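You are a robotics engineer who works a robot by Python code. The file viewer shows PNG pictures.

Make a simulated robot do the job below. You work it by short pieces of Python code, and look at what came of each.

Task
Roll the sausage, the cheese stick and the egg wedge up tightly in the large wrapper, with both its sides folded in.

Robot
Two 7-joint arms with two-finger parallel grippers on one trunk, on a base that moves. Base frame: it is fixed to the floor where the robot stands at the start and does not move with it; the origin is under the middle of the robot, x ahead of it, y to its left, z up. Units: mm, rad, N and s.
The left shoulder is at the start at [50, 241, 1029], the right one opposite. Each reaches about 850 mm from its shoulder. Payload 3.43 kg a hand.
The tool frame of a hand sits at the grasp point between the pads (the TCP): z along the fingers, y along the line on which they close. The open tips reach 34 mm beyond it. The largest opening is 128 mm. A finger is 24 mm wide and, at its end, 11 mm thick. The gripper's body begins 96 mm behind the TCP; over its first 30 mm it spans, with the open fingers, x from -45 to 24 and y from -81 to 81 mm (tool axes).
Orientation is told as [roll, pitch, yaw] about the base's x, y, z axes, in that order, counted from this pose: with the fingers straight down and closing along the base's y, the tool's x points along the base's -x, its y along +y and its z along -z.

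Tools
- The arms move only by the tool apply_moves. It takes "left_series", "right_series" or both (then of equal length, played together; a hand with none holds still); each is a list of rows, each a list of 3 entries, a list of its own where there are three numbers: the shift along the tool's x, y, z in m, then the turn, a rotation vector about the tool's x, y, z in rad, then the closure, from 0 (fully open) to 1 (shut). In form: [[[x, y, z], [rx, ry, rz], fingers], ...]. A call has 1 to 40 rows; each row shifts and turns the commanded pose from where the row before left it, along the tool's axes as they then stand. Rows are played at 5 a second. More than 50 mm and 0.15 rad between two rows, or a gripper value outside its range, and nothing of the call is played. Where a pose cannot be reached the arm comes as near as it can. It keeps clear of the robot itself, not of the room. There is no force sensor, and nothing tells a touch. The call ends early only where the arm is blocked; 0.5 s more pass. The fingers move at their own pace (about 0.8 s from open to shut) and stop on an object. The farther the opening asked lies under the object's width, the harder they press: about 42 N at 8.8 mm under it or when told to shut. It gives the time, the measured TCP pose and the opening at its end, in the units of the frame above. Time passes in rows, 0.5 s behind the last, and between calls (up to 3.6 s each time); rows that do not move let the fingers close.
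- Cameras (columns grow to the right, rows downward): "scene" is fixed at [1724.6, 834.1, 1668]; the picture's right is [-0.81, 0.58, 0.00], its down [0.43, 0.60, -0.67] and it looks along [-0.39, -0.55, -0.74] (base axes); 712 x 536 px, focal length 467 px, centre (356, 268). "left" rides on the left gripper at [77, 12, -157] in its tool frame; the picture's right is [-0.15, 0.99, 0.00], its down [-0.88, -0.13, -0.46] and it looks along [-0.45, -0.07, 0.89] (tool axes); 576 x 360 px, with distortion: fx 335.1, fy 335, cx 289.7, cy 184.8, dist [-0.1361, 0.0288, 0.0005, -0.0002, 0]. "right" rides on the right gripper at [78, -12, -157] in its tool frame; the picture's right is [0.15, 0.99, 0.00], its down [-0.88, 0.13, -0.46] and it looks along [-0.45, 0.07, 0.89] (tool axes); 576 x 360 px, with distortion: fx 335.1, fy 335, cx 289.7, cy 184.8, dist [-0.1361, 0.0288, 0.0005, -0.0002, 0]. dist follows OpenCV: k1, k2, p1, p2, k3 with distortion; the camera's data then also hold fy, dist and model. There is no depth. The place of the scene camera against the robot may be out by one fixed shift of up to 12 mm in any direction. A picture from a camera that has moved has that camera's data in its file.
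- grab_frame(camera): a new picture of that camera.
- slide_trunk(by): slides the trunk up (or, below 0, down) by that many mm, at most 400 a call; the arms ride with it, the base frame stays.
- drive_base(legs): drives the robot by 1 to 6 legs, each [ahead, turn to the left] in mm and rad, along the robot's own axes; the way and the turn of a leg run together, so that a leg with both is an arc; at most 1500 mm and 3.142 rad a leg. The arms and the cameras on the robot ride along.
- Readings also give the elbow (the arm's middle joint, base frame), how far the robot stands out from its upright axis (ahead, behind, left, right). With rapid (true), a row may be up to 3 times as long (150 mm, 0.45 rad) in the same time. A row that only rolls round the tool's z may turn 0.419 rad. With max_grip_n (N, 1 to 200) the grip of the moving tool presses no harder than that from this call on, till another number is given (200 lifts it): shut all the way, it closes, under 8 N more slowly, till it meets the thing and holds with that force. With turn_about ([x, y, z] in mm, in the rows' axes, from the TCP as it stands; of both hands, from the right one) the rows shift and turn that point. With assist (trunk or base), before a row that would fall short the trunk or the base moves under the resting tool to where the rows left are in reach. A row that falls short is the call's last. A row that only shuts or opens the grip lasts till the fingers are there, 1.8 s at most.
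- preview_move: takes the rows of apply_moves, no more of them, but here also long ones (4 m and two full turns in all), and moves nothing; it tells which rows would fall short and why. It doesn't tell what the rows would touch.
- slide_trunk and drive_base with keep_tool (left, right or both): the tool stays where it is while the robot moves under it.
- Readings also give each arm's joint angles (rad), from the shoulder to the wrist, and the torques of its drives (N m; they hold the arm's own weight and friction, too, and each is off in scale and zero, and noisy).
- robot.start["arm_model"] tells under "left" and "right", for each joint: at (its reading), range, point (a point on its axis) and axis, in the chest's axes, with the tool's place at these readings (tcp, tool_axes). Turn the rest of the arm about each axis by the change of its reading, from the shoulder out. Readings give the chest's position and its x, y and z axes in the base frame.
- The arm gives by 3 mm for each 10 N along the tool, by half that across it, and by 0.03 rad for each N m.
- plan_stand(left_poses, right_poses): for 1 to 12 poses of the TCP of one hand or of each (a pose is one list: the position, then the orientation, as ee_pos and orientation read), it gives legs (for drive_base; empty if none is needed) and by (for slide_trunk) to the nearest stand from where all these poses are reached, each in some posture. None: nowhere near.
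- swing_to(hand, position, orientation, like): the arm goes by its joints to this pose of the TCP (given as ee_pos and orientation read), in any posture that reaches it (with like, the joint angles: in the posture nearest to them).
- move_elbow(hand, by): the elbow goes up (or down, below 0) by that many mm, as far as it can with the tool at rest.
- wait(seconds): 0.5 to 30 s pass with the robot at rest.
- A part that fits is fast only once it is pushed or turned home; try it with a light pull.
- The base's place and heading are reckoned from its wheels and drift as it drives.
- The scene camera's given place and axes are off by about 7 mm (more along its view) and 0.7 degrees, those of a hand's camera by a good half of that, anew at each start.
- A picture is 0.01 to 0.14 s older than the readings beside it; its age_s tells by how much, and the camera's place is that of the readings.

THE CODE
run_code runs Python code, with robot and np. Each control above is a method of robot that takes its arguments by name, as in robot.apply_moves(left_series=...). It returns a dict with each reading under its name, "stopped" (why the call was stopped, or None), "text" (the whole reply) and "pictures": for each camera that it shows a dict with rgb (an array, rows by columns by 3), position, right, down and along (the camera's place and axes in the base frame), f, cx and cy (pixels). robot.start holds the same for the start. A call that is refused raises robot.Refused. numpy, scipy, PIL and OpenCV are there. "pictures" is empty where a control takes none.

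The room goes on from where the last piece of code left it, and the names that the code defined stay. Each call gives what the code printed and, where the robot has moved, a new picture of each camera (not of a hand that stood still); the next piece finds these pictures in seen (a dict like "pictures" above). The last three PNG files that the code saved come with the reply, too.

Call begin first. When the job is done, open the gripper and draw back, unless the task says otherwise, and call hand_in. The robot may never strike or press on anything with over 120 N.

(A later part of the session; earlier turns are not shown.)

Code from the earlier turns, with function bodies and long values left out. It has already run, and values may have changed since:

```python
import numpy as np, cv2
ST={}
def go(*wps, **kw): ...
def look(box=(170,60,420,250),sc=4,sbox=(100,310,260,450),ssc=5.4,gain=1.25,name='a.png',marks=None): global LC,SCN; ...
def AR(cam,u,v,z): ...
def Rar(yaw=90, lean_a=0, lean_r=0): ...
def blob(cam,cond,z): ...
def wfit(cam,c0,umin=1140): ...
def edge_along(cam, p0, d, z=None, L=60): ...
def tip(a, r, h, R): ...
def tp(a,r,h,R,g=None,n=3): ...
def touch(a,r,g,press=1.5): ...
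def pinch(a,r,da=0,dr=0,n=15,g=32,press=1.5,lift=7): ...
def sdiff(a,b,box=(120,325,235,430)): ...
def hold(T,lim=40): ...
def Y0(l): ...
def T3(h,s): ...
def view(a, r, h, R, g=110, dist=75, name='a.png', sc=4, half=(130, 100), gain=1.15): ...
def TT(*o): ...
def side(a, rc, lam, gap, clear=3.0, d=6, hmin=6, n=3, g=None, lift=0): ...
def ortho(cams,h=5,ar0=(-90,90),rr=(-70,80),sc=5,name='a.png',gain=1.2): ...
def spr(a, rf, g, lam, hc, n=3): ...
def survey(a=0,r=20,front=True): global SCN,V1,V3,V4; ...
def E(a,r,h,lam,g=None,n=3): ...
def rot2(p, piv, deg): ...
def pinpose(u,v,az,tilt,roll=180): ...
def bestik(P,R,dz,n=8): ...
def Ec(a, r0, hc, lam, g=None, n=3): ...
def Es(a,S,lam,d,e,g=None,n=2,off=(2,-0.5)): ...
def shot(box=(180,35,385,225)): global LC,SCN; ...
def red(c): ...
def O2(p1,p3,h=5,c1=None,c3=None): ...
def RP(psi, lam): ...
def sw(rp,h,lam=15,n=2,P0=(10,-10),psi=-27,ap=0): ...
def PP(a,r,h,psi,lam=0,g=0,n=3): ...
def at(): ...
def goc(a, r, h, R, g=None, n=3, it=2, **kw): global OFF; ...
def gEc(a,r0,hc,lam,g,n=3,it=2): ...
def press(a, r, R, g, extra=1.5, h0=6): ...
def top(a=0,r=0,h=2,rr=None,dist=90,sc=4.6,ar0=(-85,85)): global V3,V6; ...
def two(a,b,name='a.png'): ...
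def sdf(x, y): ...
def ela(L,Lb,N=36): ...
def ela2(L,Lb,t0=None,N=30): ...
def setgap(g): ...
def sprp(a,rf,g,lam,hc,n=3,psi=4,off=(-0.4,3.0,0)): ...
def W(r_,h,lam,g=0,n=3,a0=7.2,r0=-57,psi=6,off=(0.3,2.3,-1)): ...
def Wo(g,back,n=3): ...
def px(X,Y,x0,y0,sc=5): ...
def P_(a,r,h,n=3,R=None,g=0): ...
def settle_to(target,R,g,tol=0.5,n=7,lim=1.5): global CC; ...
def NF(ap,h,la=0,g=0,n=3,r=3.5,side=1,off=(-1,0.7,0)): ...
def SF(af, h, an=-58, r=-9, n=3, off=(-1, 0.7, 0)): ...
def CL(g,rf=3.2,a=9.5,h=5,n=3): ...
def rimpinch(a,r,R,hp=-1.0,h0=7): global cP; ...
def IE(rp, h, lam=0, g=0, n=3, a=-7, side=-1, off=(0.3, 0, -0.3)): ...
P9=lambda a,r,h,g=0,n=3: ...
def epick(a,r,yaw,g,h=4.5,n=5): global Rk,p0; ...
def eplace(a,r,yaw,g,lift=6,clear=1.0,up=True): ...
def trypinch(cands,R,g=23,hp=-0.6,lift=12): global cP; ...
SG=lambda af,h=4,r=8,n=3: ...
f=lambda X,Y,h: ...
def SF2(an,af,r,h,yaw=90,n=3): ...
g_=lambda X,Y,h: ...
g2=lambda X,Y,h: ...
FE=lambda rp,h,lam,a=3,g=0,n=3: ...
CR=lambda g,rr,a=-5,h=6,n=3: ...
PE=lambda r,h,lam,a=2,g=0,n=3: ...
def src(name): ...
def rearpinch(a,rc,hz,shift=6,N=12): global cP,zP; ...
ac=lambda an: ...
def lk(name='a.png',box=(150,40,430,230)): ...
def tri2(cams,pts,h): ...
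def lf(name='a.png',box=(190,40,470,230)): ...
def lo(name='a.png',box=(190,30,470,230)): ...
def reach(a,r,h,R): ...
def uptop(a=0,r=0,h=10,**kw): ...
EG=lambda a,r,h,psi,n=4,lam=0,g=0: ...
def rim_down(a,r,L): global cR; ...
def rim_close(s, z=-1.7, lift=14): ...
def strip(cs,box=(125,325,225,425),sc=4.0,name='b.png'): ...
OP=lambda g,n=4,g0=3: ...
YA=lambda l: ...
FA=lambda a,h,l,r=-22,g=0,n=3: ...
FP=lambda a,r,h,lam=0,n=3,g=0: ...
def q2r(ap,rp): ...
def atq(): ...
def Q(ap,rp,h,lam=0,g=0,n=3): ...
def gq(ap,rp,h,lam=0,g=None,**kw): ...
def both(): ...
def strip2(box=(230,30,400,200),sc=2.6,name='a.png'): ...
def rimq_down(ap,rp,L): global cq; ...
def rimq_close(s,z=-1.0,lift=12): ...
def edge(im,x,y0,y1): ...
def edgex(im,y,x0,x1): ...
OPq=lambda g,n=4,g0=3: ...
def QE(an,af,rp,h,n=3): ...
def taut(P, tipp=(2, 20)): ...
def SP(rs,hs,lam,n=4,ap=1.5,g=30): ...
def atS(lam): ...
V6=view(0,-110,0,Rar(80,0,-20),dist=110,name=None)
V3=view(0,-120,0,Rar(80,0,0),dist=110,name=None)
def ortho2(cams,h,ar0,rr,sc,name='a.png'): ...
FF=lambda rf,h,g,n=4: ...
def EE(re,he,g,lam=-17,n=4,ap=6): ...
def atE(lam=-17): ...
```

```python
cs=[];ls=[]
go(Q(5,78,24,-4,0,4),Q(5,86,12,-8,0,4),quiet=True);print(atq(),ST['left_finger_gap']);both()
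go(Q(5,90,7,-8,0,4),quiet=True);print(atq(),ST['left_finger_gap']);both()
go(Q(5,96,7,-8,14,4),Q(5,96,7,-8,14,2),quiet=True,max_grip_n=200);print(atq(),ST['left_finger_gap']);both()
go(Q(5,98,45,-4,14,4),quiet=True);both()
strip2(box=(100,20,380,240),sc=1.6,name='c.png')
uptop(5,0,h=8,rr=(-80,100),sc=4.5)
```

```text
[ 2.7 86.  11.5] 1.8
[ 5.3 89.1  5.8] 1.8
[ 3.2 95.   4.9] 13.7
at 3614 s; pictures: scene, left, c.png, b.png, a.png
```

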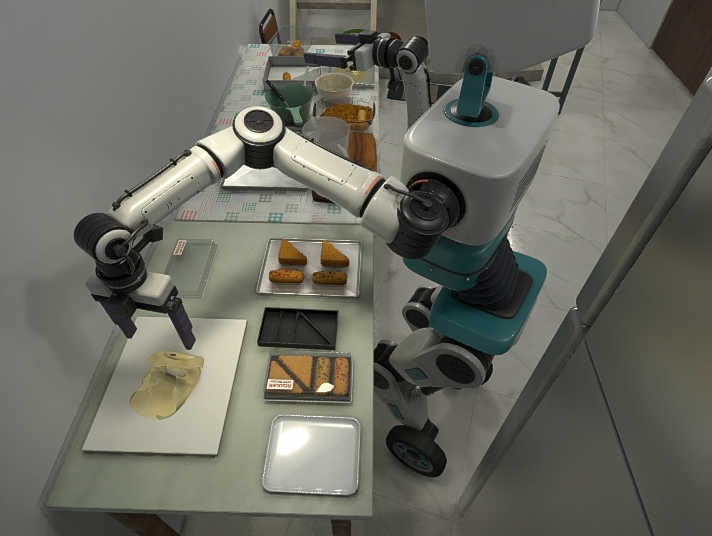

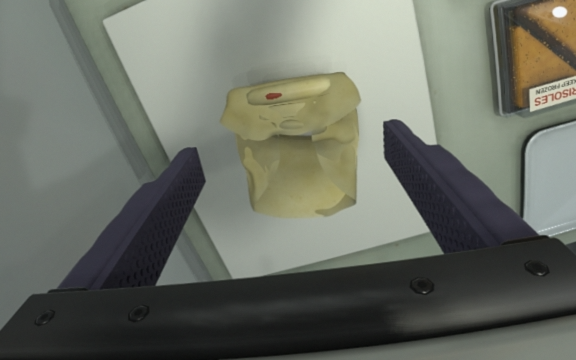

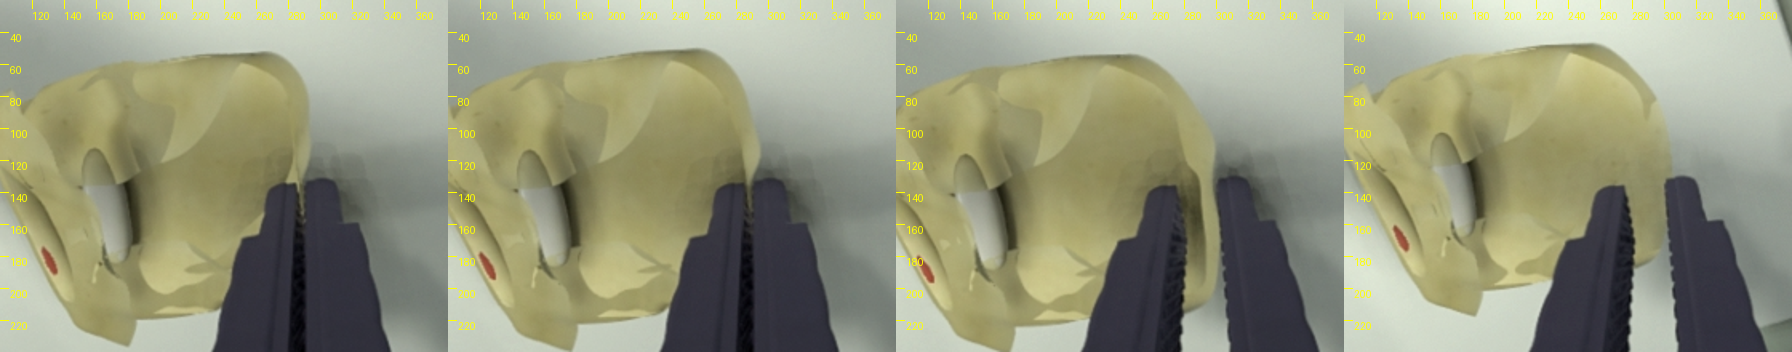

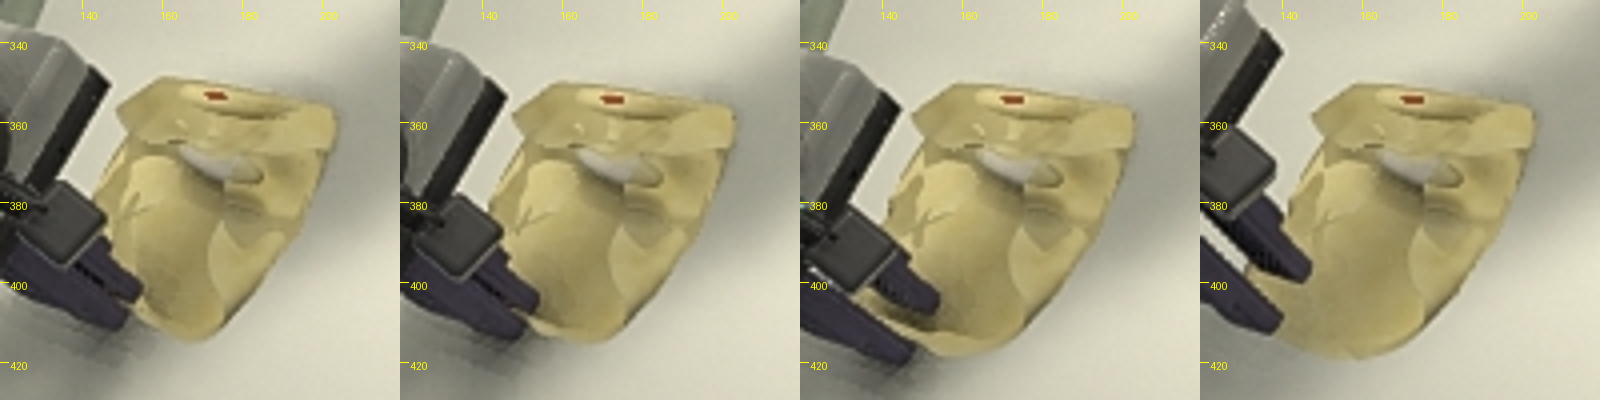

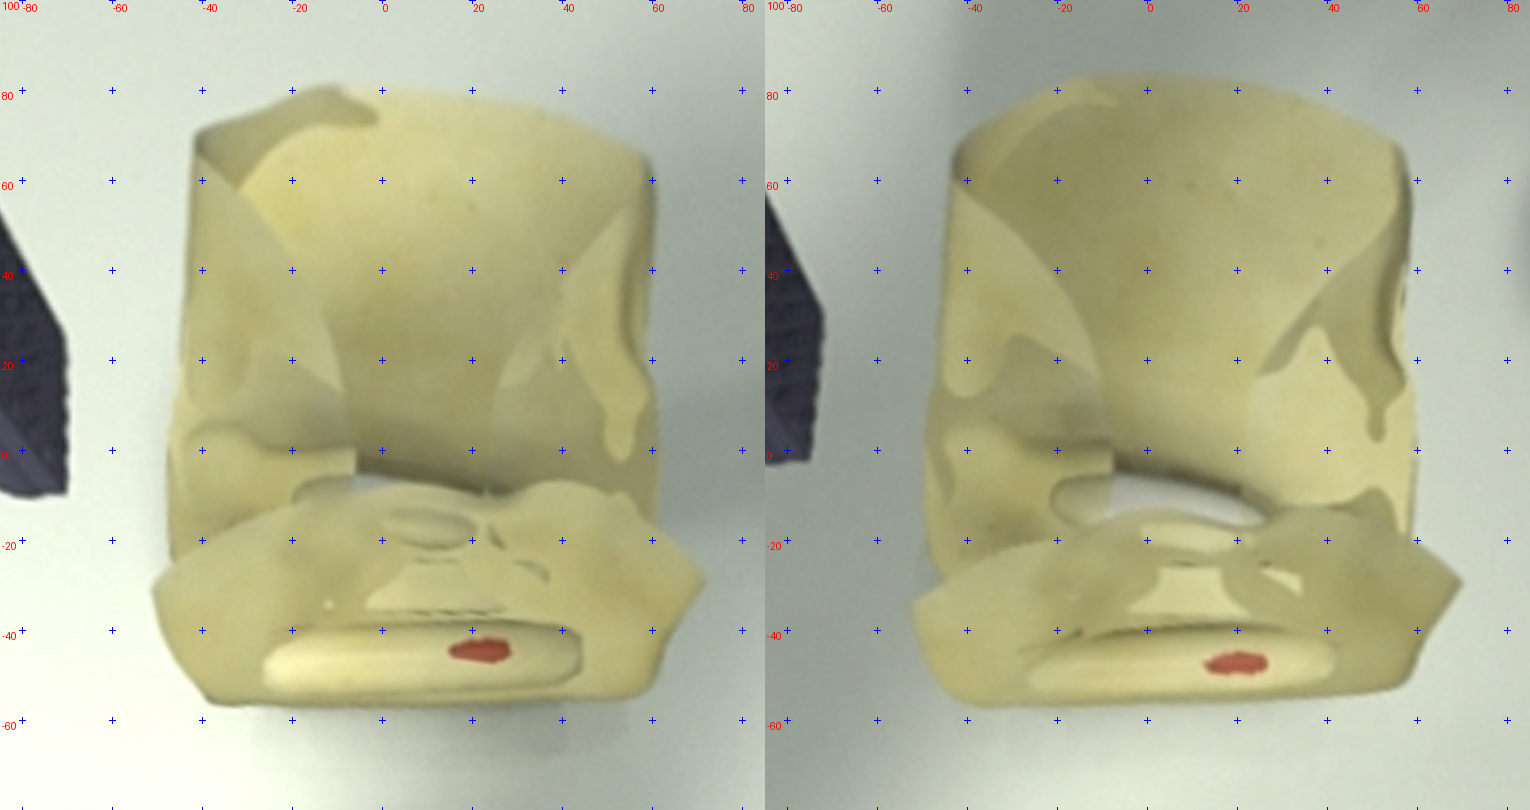

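```python
O=np.array([8.,-15.]);PSI=0
x=q2r(0,-15)
go(tp(x[0],x[1],70,Rar(90,0,0),66,3),quiet=True)
go(tp(x[0],x[1],60,RP(PSI,0),66,5),quiet=True,astep=0.14)
print(ST['left_elbow'])
setgap(64)
gq(0,-15,30,2,64,n=3,it=2)
gq(0,-15,12,2,64,n=4,it=2)
look(box=(180,20,420,240),sc=3.5,sbox=(120,330,220,430),ssc=7)
```

```text
[1449.7, 162.6, 1201.4]
gap set 64.2
at [  8.3 -30.2  29.1] off [0.3 2.  5.3] gap 64.2
 q [  0.3 -15.2  29.1]
at [  7.9 -29.   13.4] off [1.4 2.1 5.2] gap 64.2
 q [ -0.1 -14.   13.4]
at 3622 s; pictures: scene, left, a.png
```

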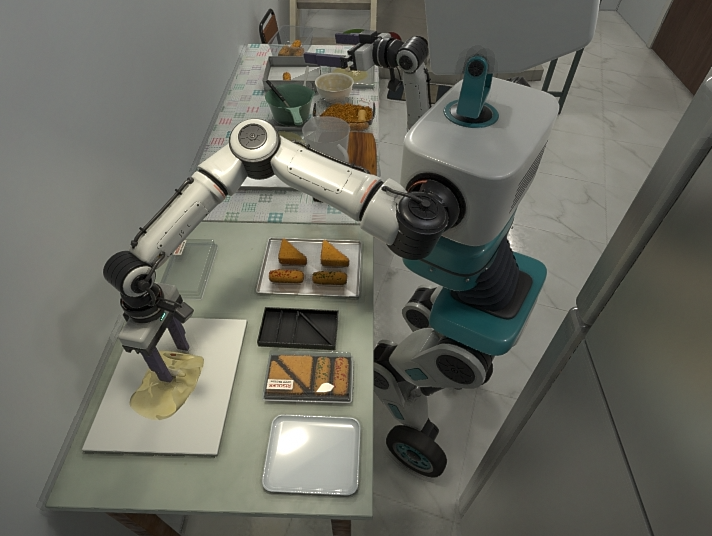

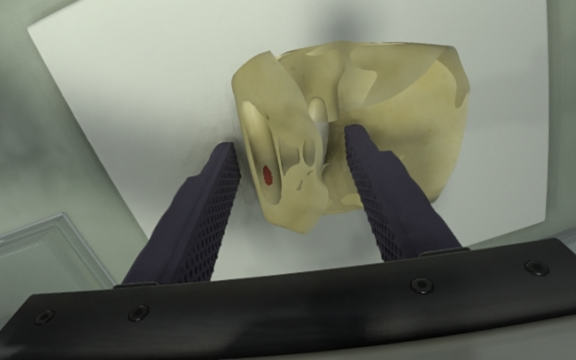

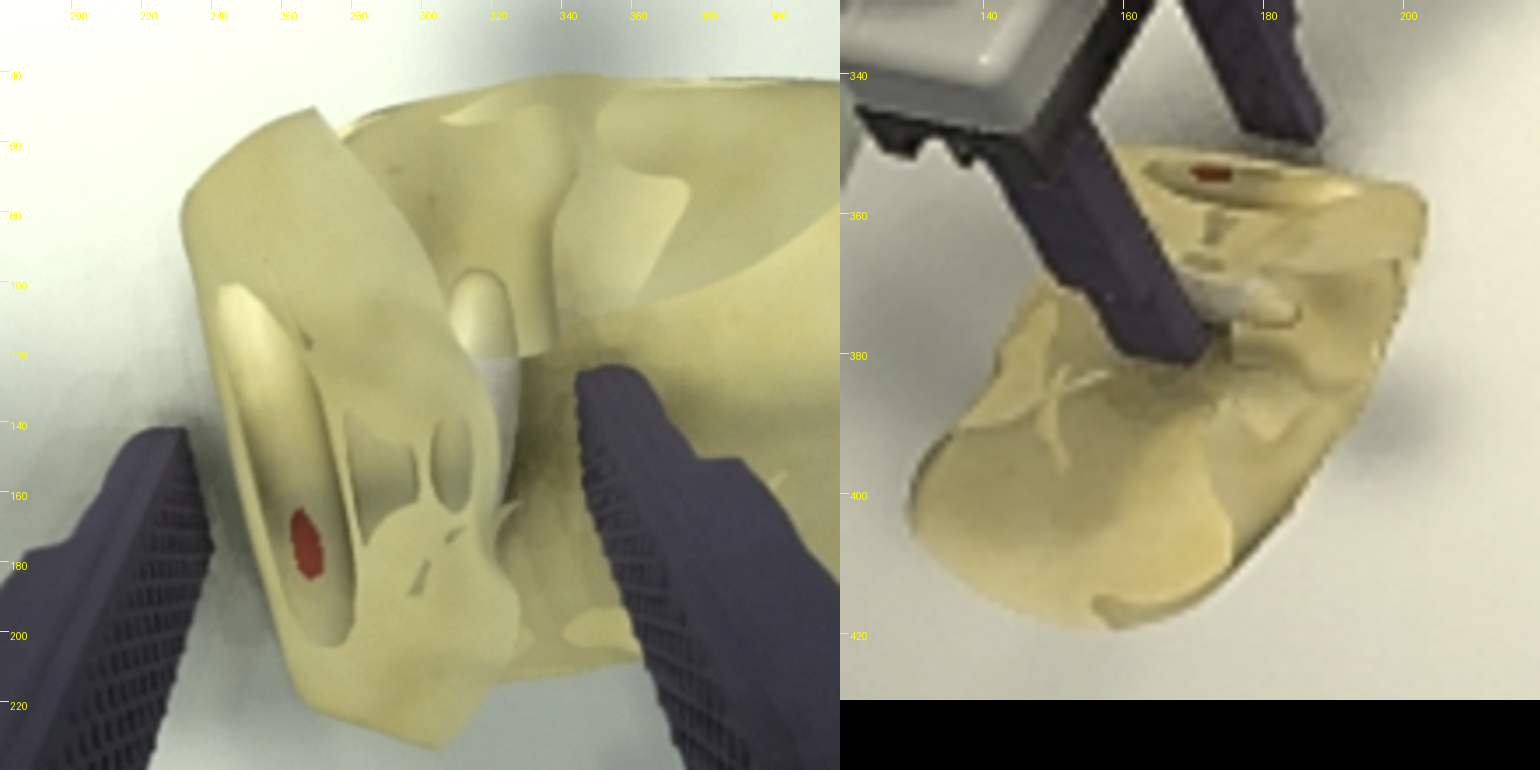

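```python
cs=[];ls=[]
gq(0,-14,6,2,64,n=3,it=1)
settle_to([*q2r(0,-14),3.2],RP(PSI,2),64)
OFF=at()-CC
for g in (54,48,44,40):
    go(EE(-43,2.5,g,2,4,0),EE(-43,2.5,g,2,3,0),quiet=True,max_grip_n=6);print(g,atE(2));both()
strip2(box=(210,30,380,240),sc=2.6)
```

```text
at [  7.  -29.2   5.5] off [0.4 1.9 4.7] gap 64.2
 q [ -1.  -14.2   5.5]
settled [  7.4 -29.1   3.4]
54 [  0.3 -43.7   1.8  54.2]
48 [  0.7 -41.2   2.8  47.2]
44 [  1.3 -42.7   2.1  44. ]
40 [  1.1 -42.8   2.3  40.4]
at 3639 s; pictures: scene, left, a.png, b.png
```

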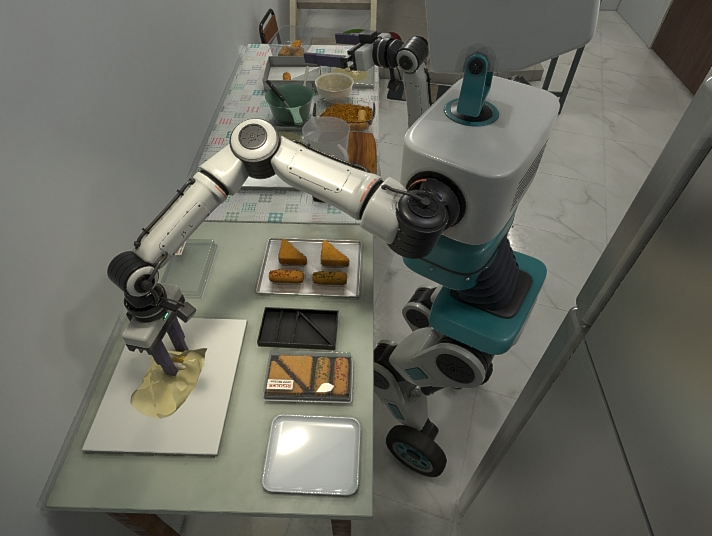

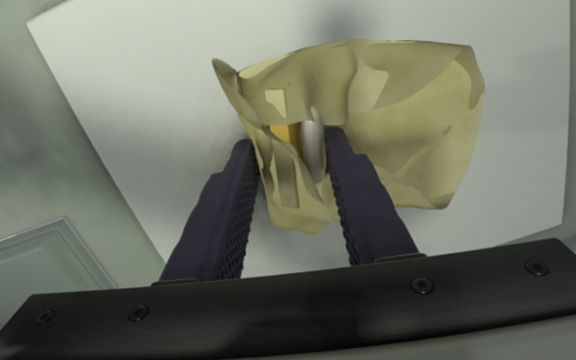

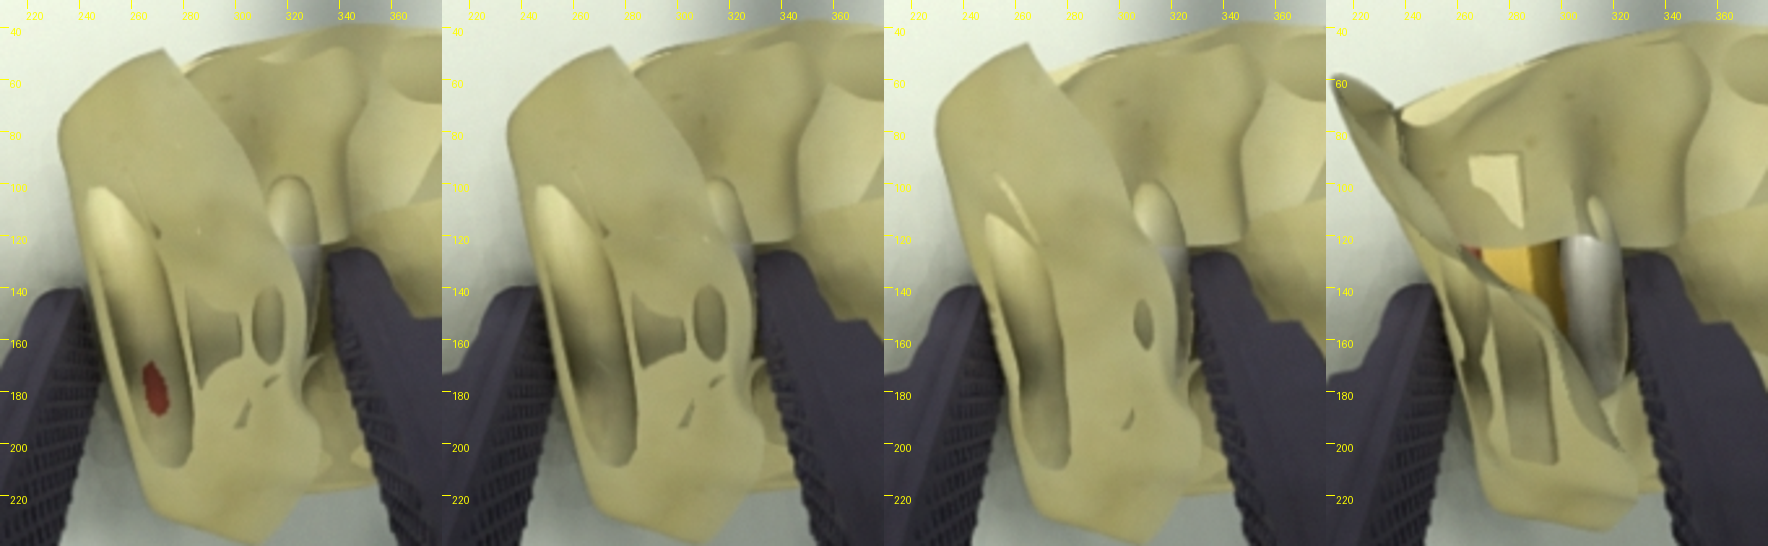

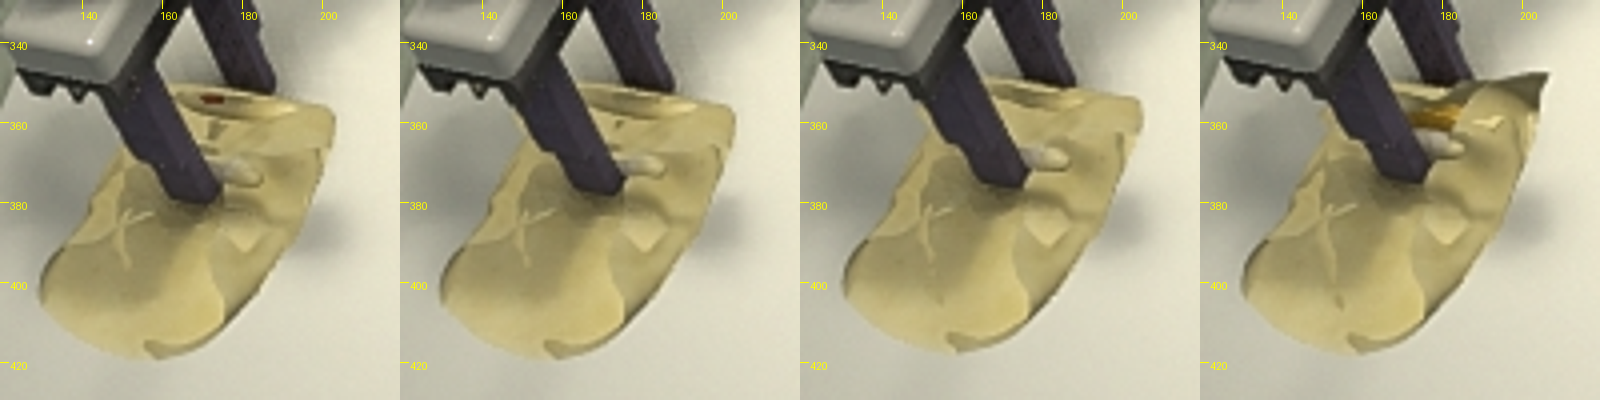

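```python
cs=[];ls=[];both()
for g in (36,32):
    go(EE(-43,2.5,g,2,4,0),EE(-43,2.5,g,2,3,0),quiet=True,max_grip_n=6);print(g,atE(2));both()
strip2(box=(210,40,370,240),sc=3.6)
```

```text
36 [  1.7 -42.4   2.7  35.3]
32 [  1.7 -40.9   2.9  31.3]
at 3649 s; pictures: scene, left, a.png, b.png
```

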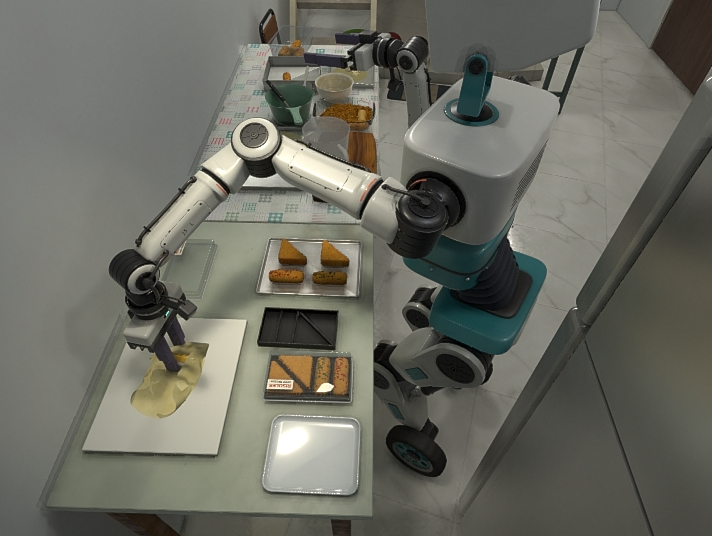

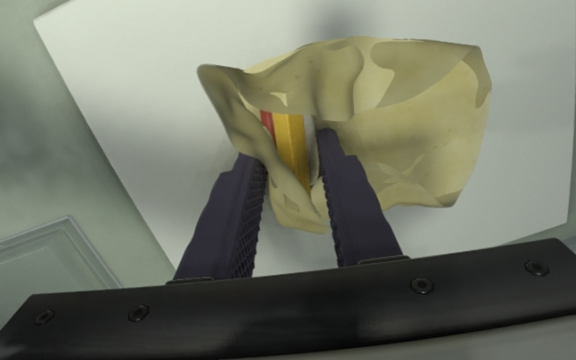

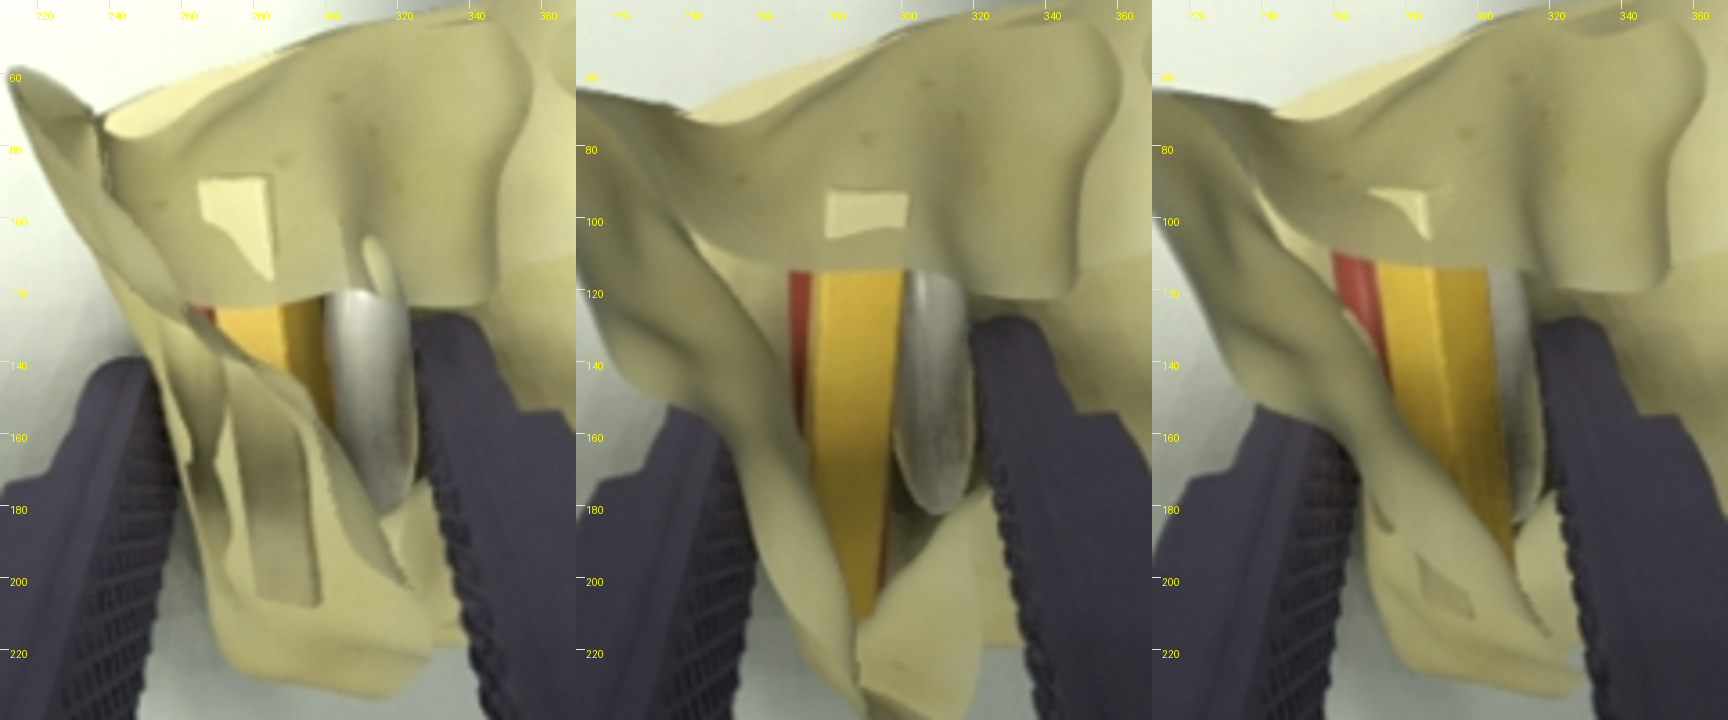

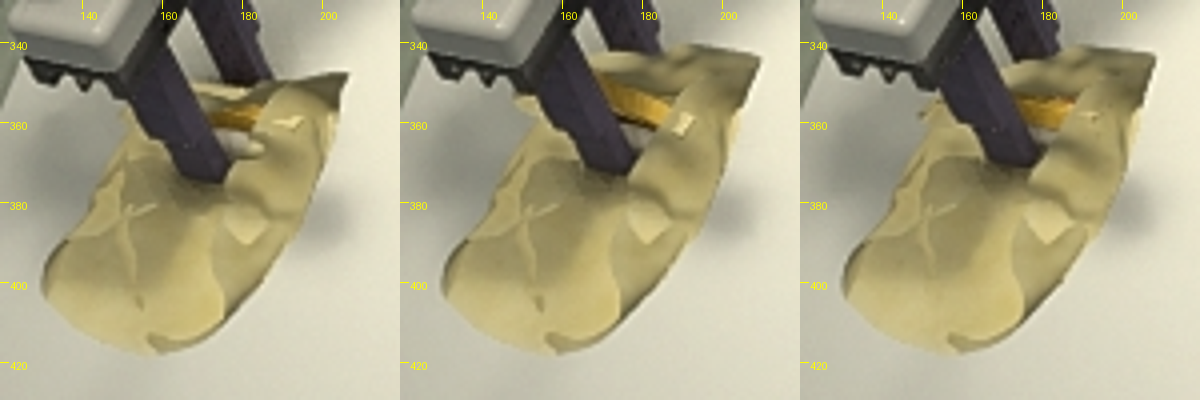

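```python
cs=[];ls=[];both()
go(EE(-43,3,36,2,4,0),EE(-43,3,36,2,3,0),quiet=True,max_grip_n=200);print(atE(2));both()
go(EE(-45,4,42,2,4,0),EE(-45,4,42,2,3,0),quiet=True);print(atE(2));both()
strip2(box=(200,40,360,240),sc=3.6)
```

```text
[  0.9 -42.5   3.9  35.9]
[ -0.8 -44.6   4.1  42.7]
at 3654 s; pictures: scene, left, a.png, b.png
```

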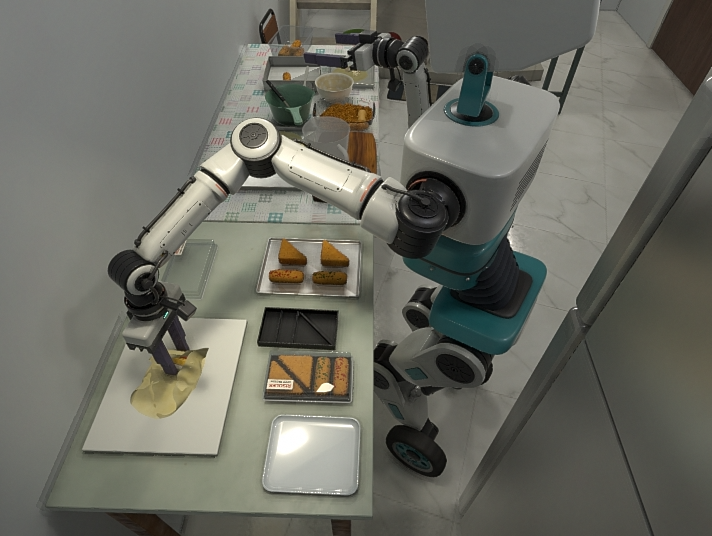

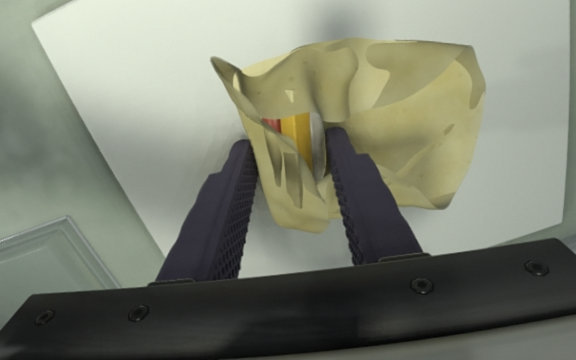

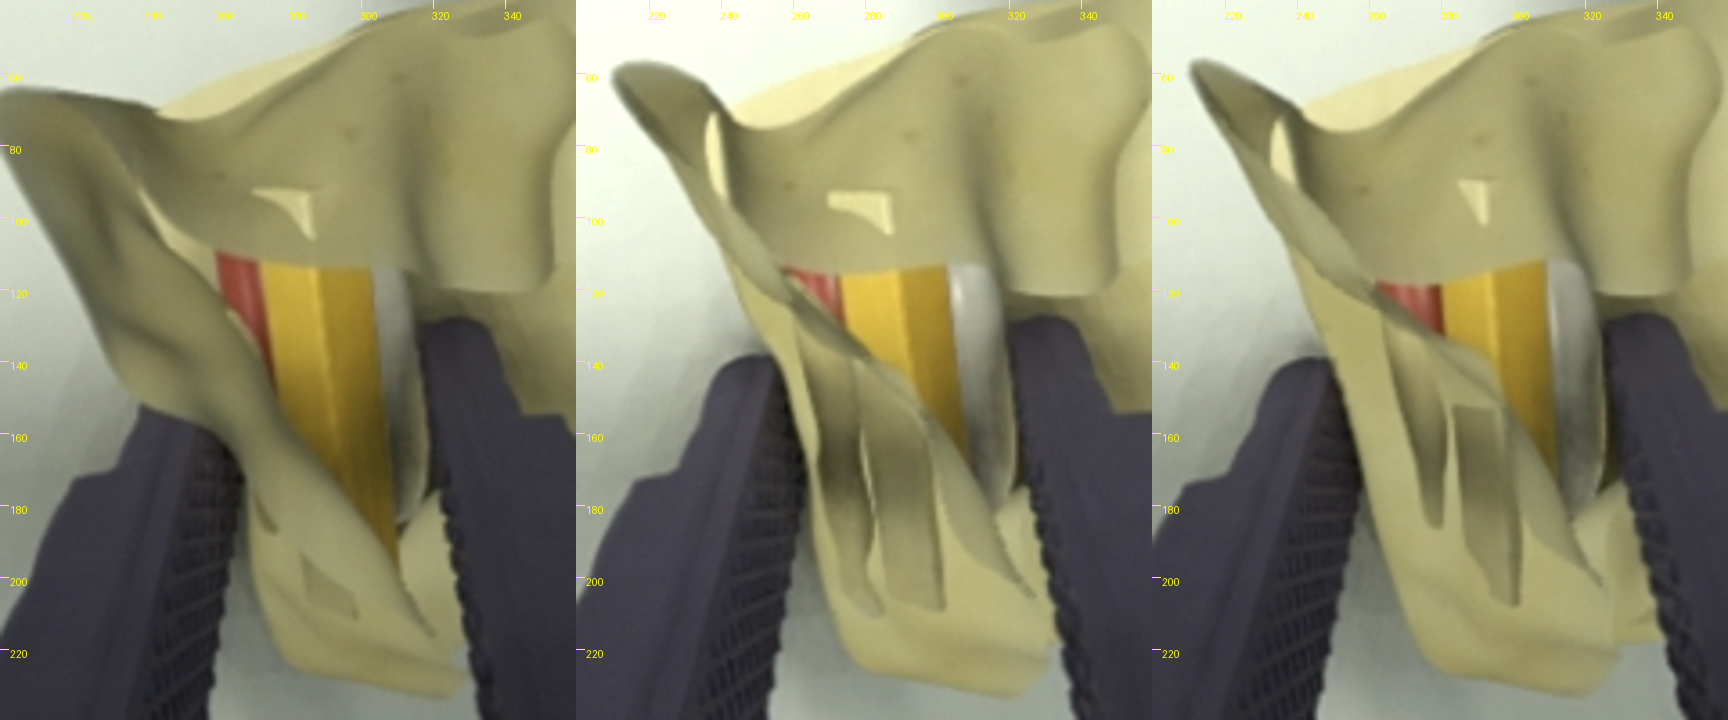

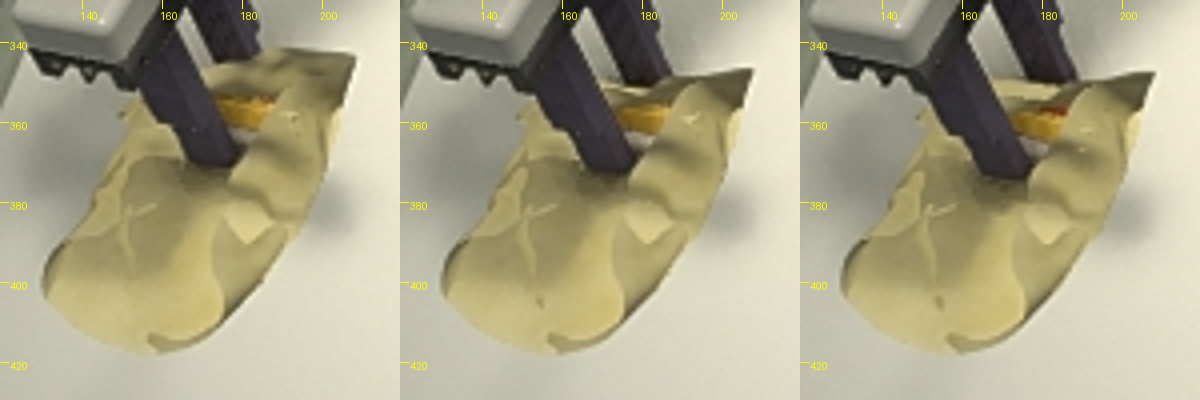

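```python
cs=[];ls=[]
go(EE(-48,4,54,2,4,0),EE(-48,4,54,2,3,0),quiet=True);print(atE(2));both()
go(EE(-50,25,56,2,5,0),EE(-50,55,56,2,4,0),quiet=True);print(atE(2));both()
strip2(box=(200,40,360,240),sc=3.6,name='c.png')
uptop(5,-25,h=18,rr=(-85,60),sc=5)
```

```text
[  0.6 -47.2   4.3  53.6]
[  1.1 -48.6  55.3  55.6]
at 3668 s; pictures: scene, left, c.png, b.png, a.png
```

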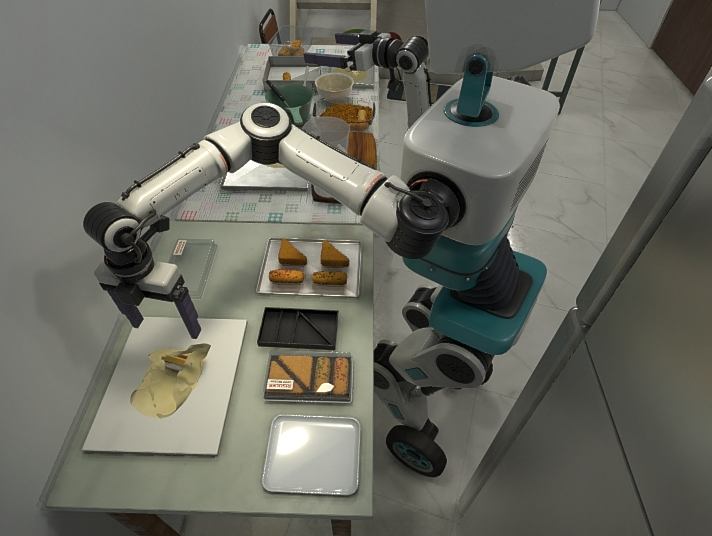

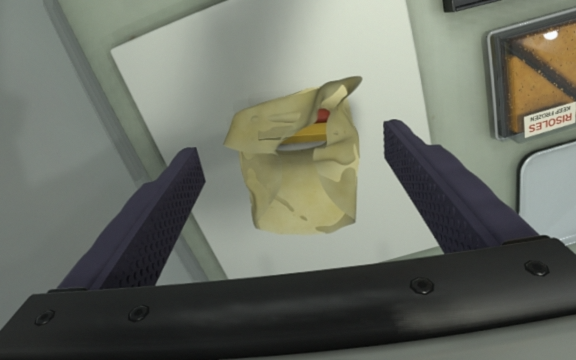

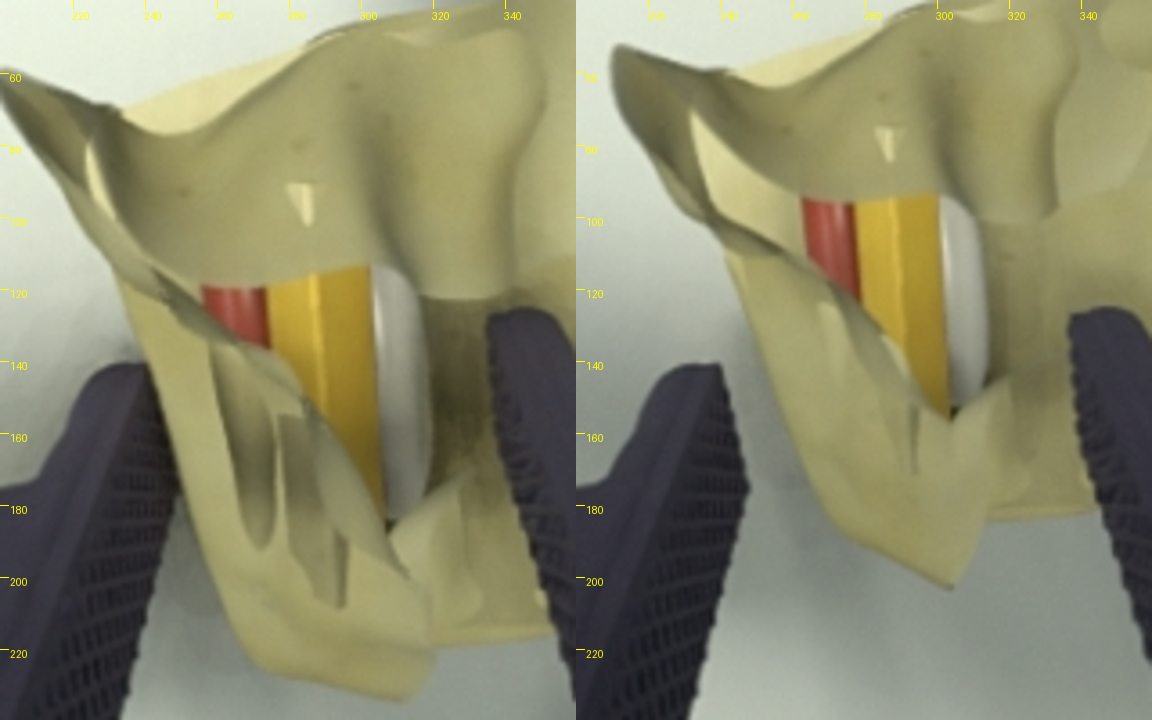

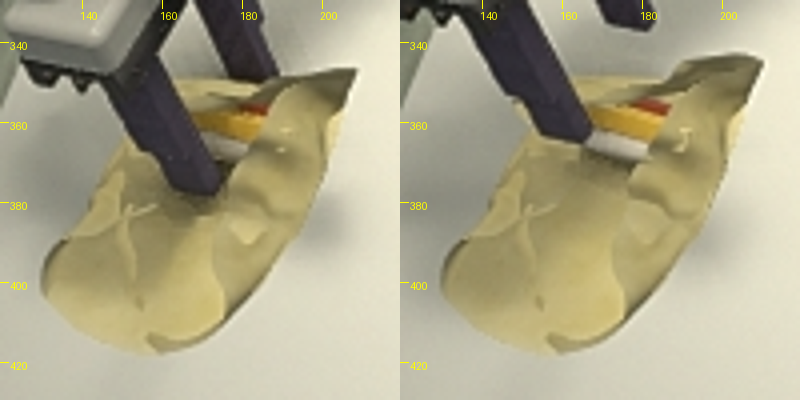

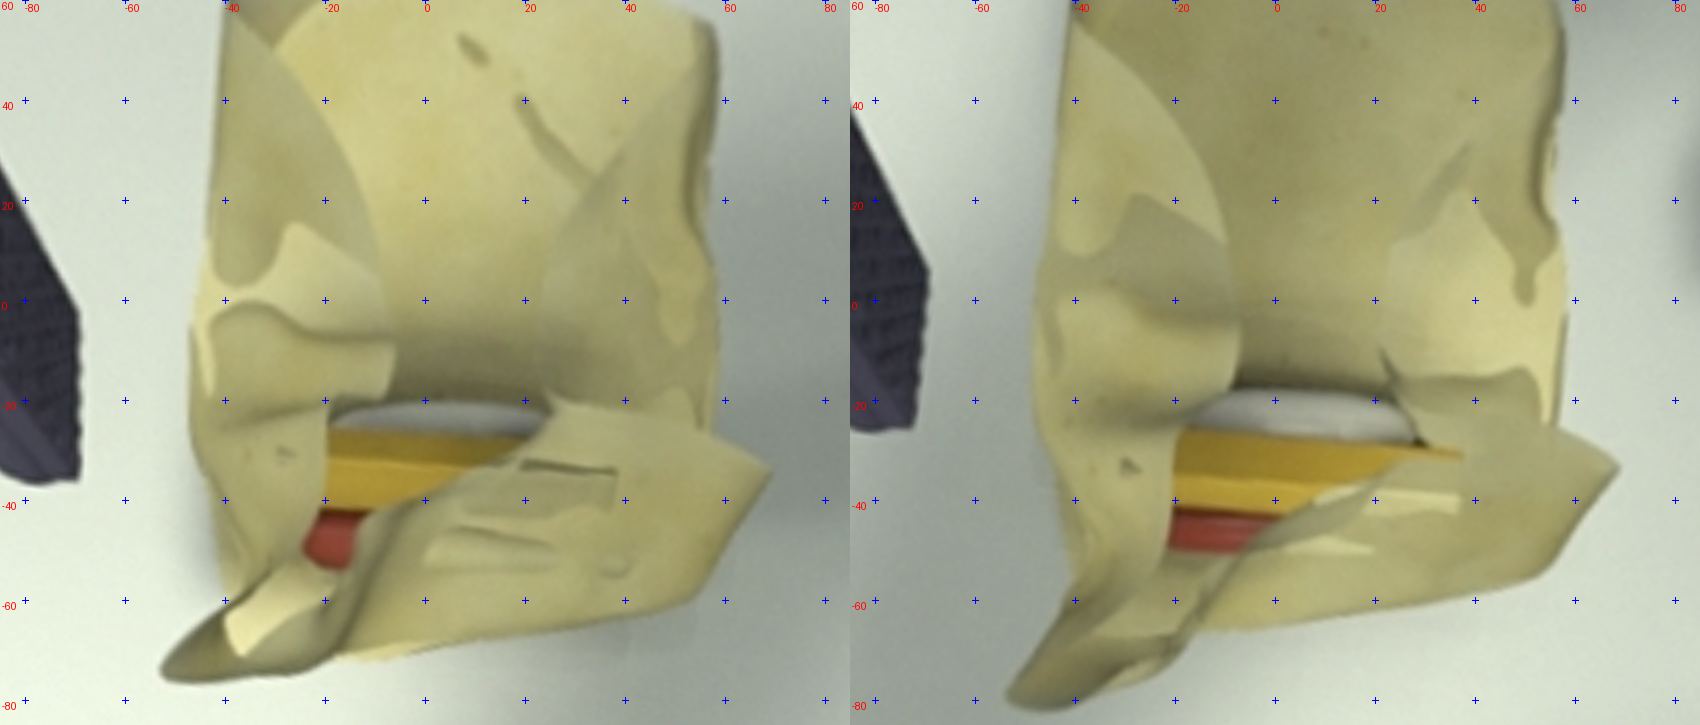

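```python
print(src('top'))
for n in ['tri','tri2','unortho','o2p','px2ar','ray']:
    try: print(n,src(n))
    except Exception as e: print(n,e)
```

```text
('code205', 'def top(a=0,r=0,h=2,rr=None,dist=90,sc=4.6,ar0=(-85,85)):\n    global V3,V6\n    V6=view(a,r+10,10,Rar(90,0,-24),dist=dist,name=None)\n    V3=view(a,r,10,Rar(90,0,0),dist=dist,name=None)\n    ortho([V3,V6],rr=rr or (r-110,r+110),ar0=ar0,sc=sc,h=h)\n')
tri ('code7', 'def tri(*obs):\n    A=np.zeros((3,3));b=np.zeros(3);rs=[]\n    for cam,u,v in obs:\n        o,d=ray(cam,u,v);M=np.eye(3)-np.outer(d,d);A+=M;b+=M@o;rs.append((o,M))\n    P=np.linalg.solve(A,b);return P,[round(float(np.linalg.norm(M@(P-o))),1) for o,M in rs]\n')
tri2 ('code412', "def tri2(cams,pts,h):\n    A=np.zeros((3,3));b=np.zeros(3)\n    for c,p in zip(cams,pts):\n        o=toar(B2T(np.array(c['position'])));o=np.array(o,float);o[2]-=793.2\n        d=np.array([p[0],p[1],h])-o;d/=np.linalg.norm(d);M=np.eye(3)-np.outer(d,d);A+=M;b+=M@o\n    return np.round(np.linalg.solve(A,b),1)\n")
unortho None
o2p None
px2ar None
ray ('code2', "def ray(cam,u,v):\n    if 'dist' in cam:\n        K=np.array([[cam['f'],0,cam['cx']],[0,cam['fy'],cam['cy']],[0,0,1]])\n        x,y=cv2.undistortPointsIter(np.array([[[u,v]]],float),K,np.array(cam['dist'],float),None,None,(3,50,1e-9))[0,0]\n    else:\n        x=(u-cam['cx'])/cam['f'];y=(v-cam['cy'])/cam['f']\n    d=x*np.array(cam['right'])+y*np.array(cam['down'])+np.array(cam['along'])\n    return np.array(cam['position'],float),d/np.linalg.norm(d)\n")
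at 3668 s; pictures: none, as the robot has not moved
```

```python
def P2(x1,y1,x2,y2,h=18,rr1=60,sc=5,W=850):
    return tri2([V3,V6],[(x1/sc-85,rr1-y1/sc),((x2-W)/sc-85,rr1-y2/sc)],h)
print('near ear',P2(161,668,1006,695))
print('far ear',P2(772,470,1619,467))
print('C ridge far end',P2(615,472,1458,495))
print('C ridge near',P2(328,464,1175,480))
print('C rear edge',P2(328,431,1178,430))
print('rim mid',P2(385,512,1245,548))
print('egg rear',P2(430,402,1275,390))
print('front fold',P2(520,634,1370,606),P2(690,600,1545,572))
```

```text
near ear [-51.2 -75.7  29.4]
far ear [ 69.4 -33.6  16.7]
C ridge far end [ 36.  -37.6  27.6]
C ridge near [-19.3 -35.1  24.7]
C rear edge [-19.4 -26.   17.6]
rim mid [ -6.7 -46.9  32.9]
egg rear [  0.5 -18.4  12.8]
front fold [ 19.9 -64.1   5.2] [ 56.  -56.9   5.2]
at 3668 s; pictures: none, as the robot has not moved
```

```python
O=np.array([8.,-15.]);PSI=0
go(tp(-28,-100,90,Rar(90,0,0),20,4),quiet=True,max_grip_n=200)
go(tp(-28,-100,60,RP(0,5),0,5),quiet=True,astep=0.14)
print(ST['left_elbow'])
goc(-28,-100,22,RP(0,5),0,n=4,it=2)
cs=[];ls=[];both()
def G(a,r,h,lam=0,g=0,n=3,psi=0): return tp(a-OFF[0],r-OFF[1],h-OFF[2],RP(psi,lam),g,n)
go(G(-28,-76,25,5,0,5),quiet=True);print(at());both()
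go(G(-28,-62,29,5,0,5),quiet=True);print(at());both()
go(G(-28,-52,30,5,0,4),quiet=True);print(at());both()
strip2(box=(230,30,420,240),sc=2.3)
```

```text
[1356.5, 128.6, 1196.6]
at [-29.3 -98.5  22.3] off [0.3 2.8 5.2] gap 0.0
[-25.7 -76.   25.4]
[-26.8 -62.1  29.1]
[-25.9 -52.6  29. ]
at 3678 s; pictures: scene, left, a.png, b.png
```

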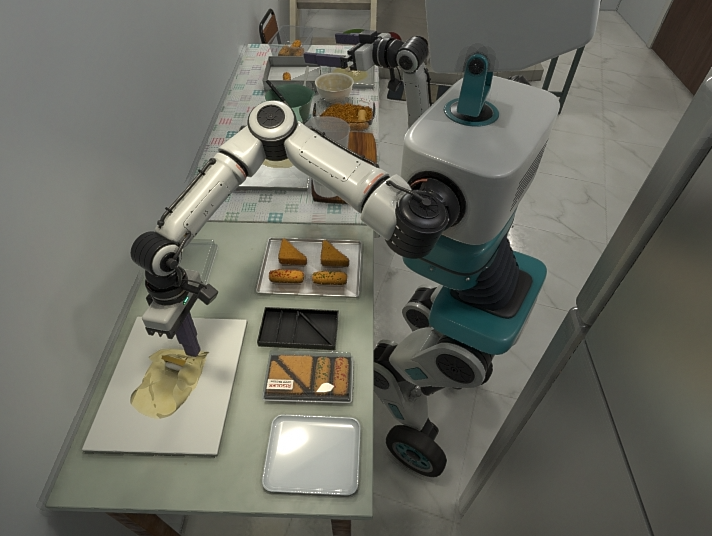

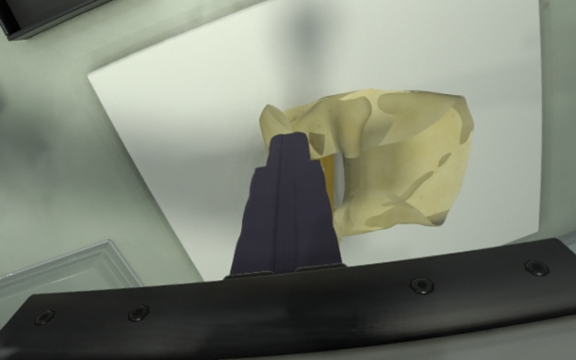

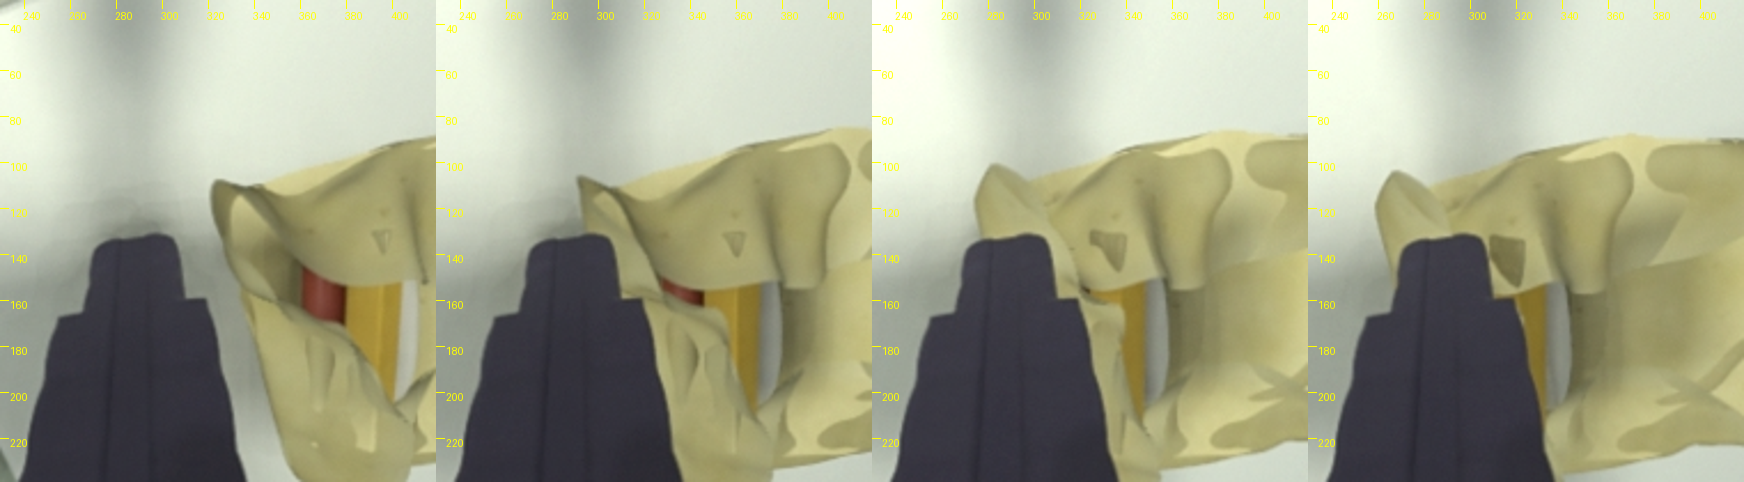

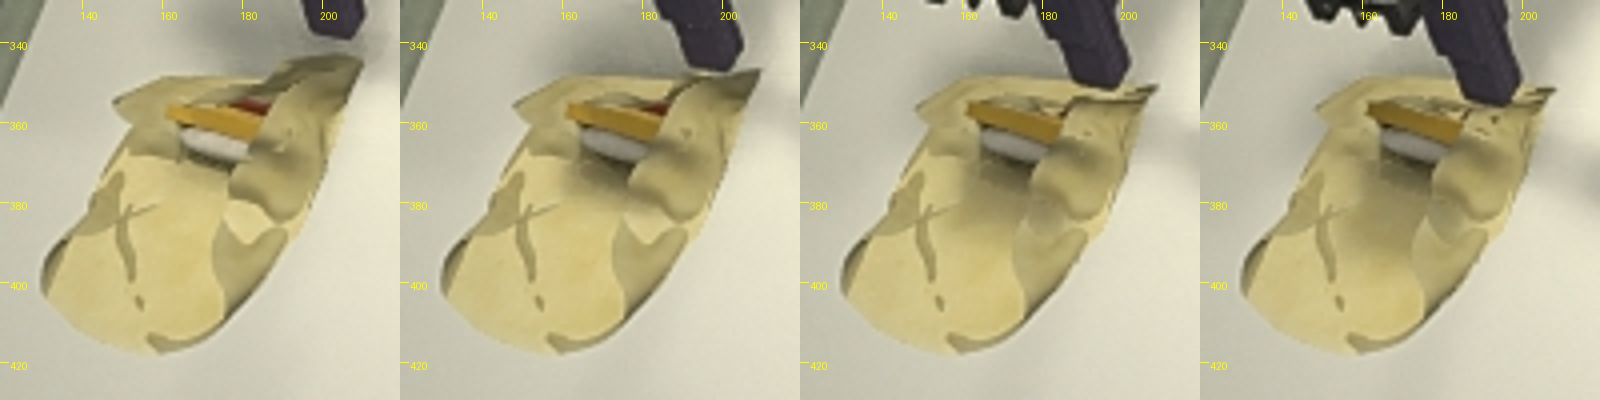

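```python
cs=[];ls=[]
go(G(-20,-60,31,5,0,4),G(4,-69,30,3,0,5),quiet=True);print(at());both()
go(G(4,-69,18,3,0,5),quiet=True);print(at());both()
go(G(4,-69,10,2,0,5),quiet=True);print(at());both()
strip2(box=(210,20,400,240),sc=3)
```

```text
[  5.4 -70.6  29. ]
[  5.9 -70.5  16.3]
[  5.3 -70.    9.1]
at 3683 s; pictures: scene, left, a.png, b.png
```

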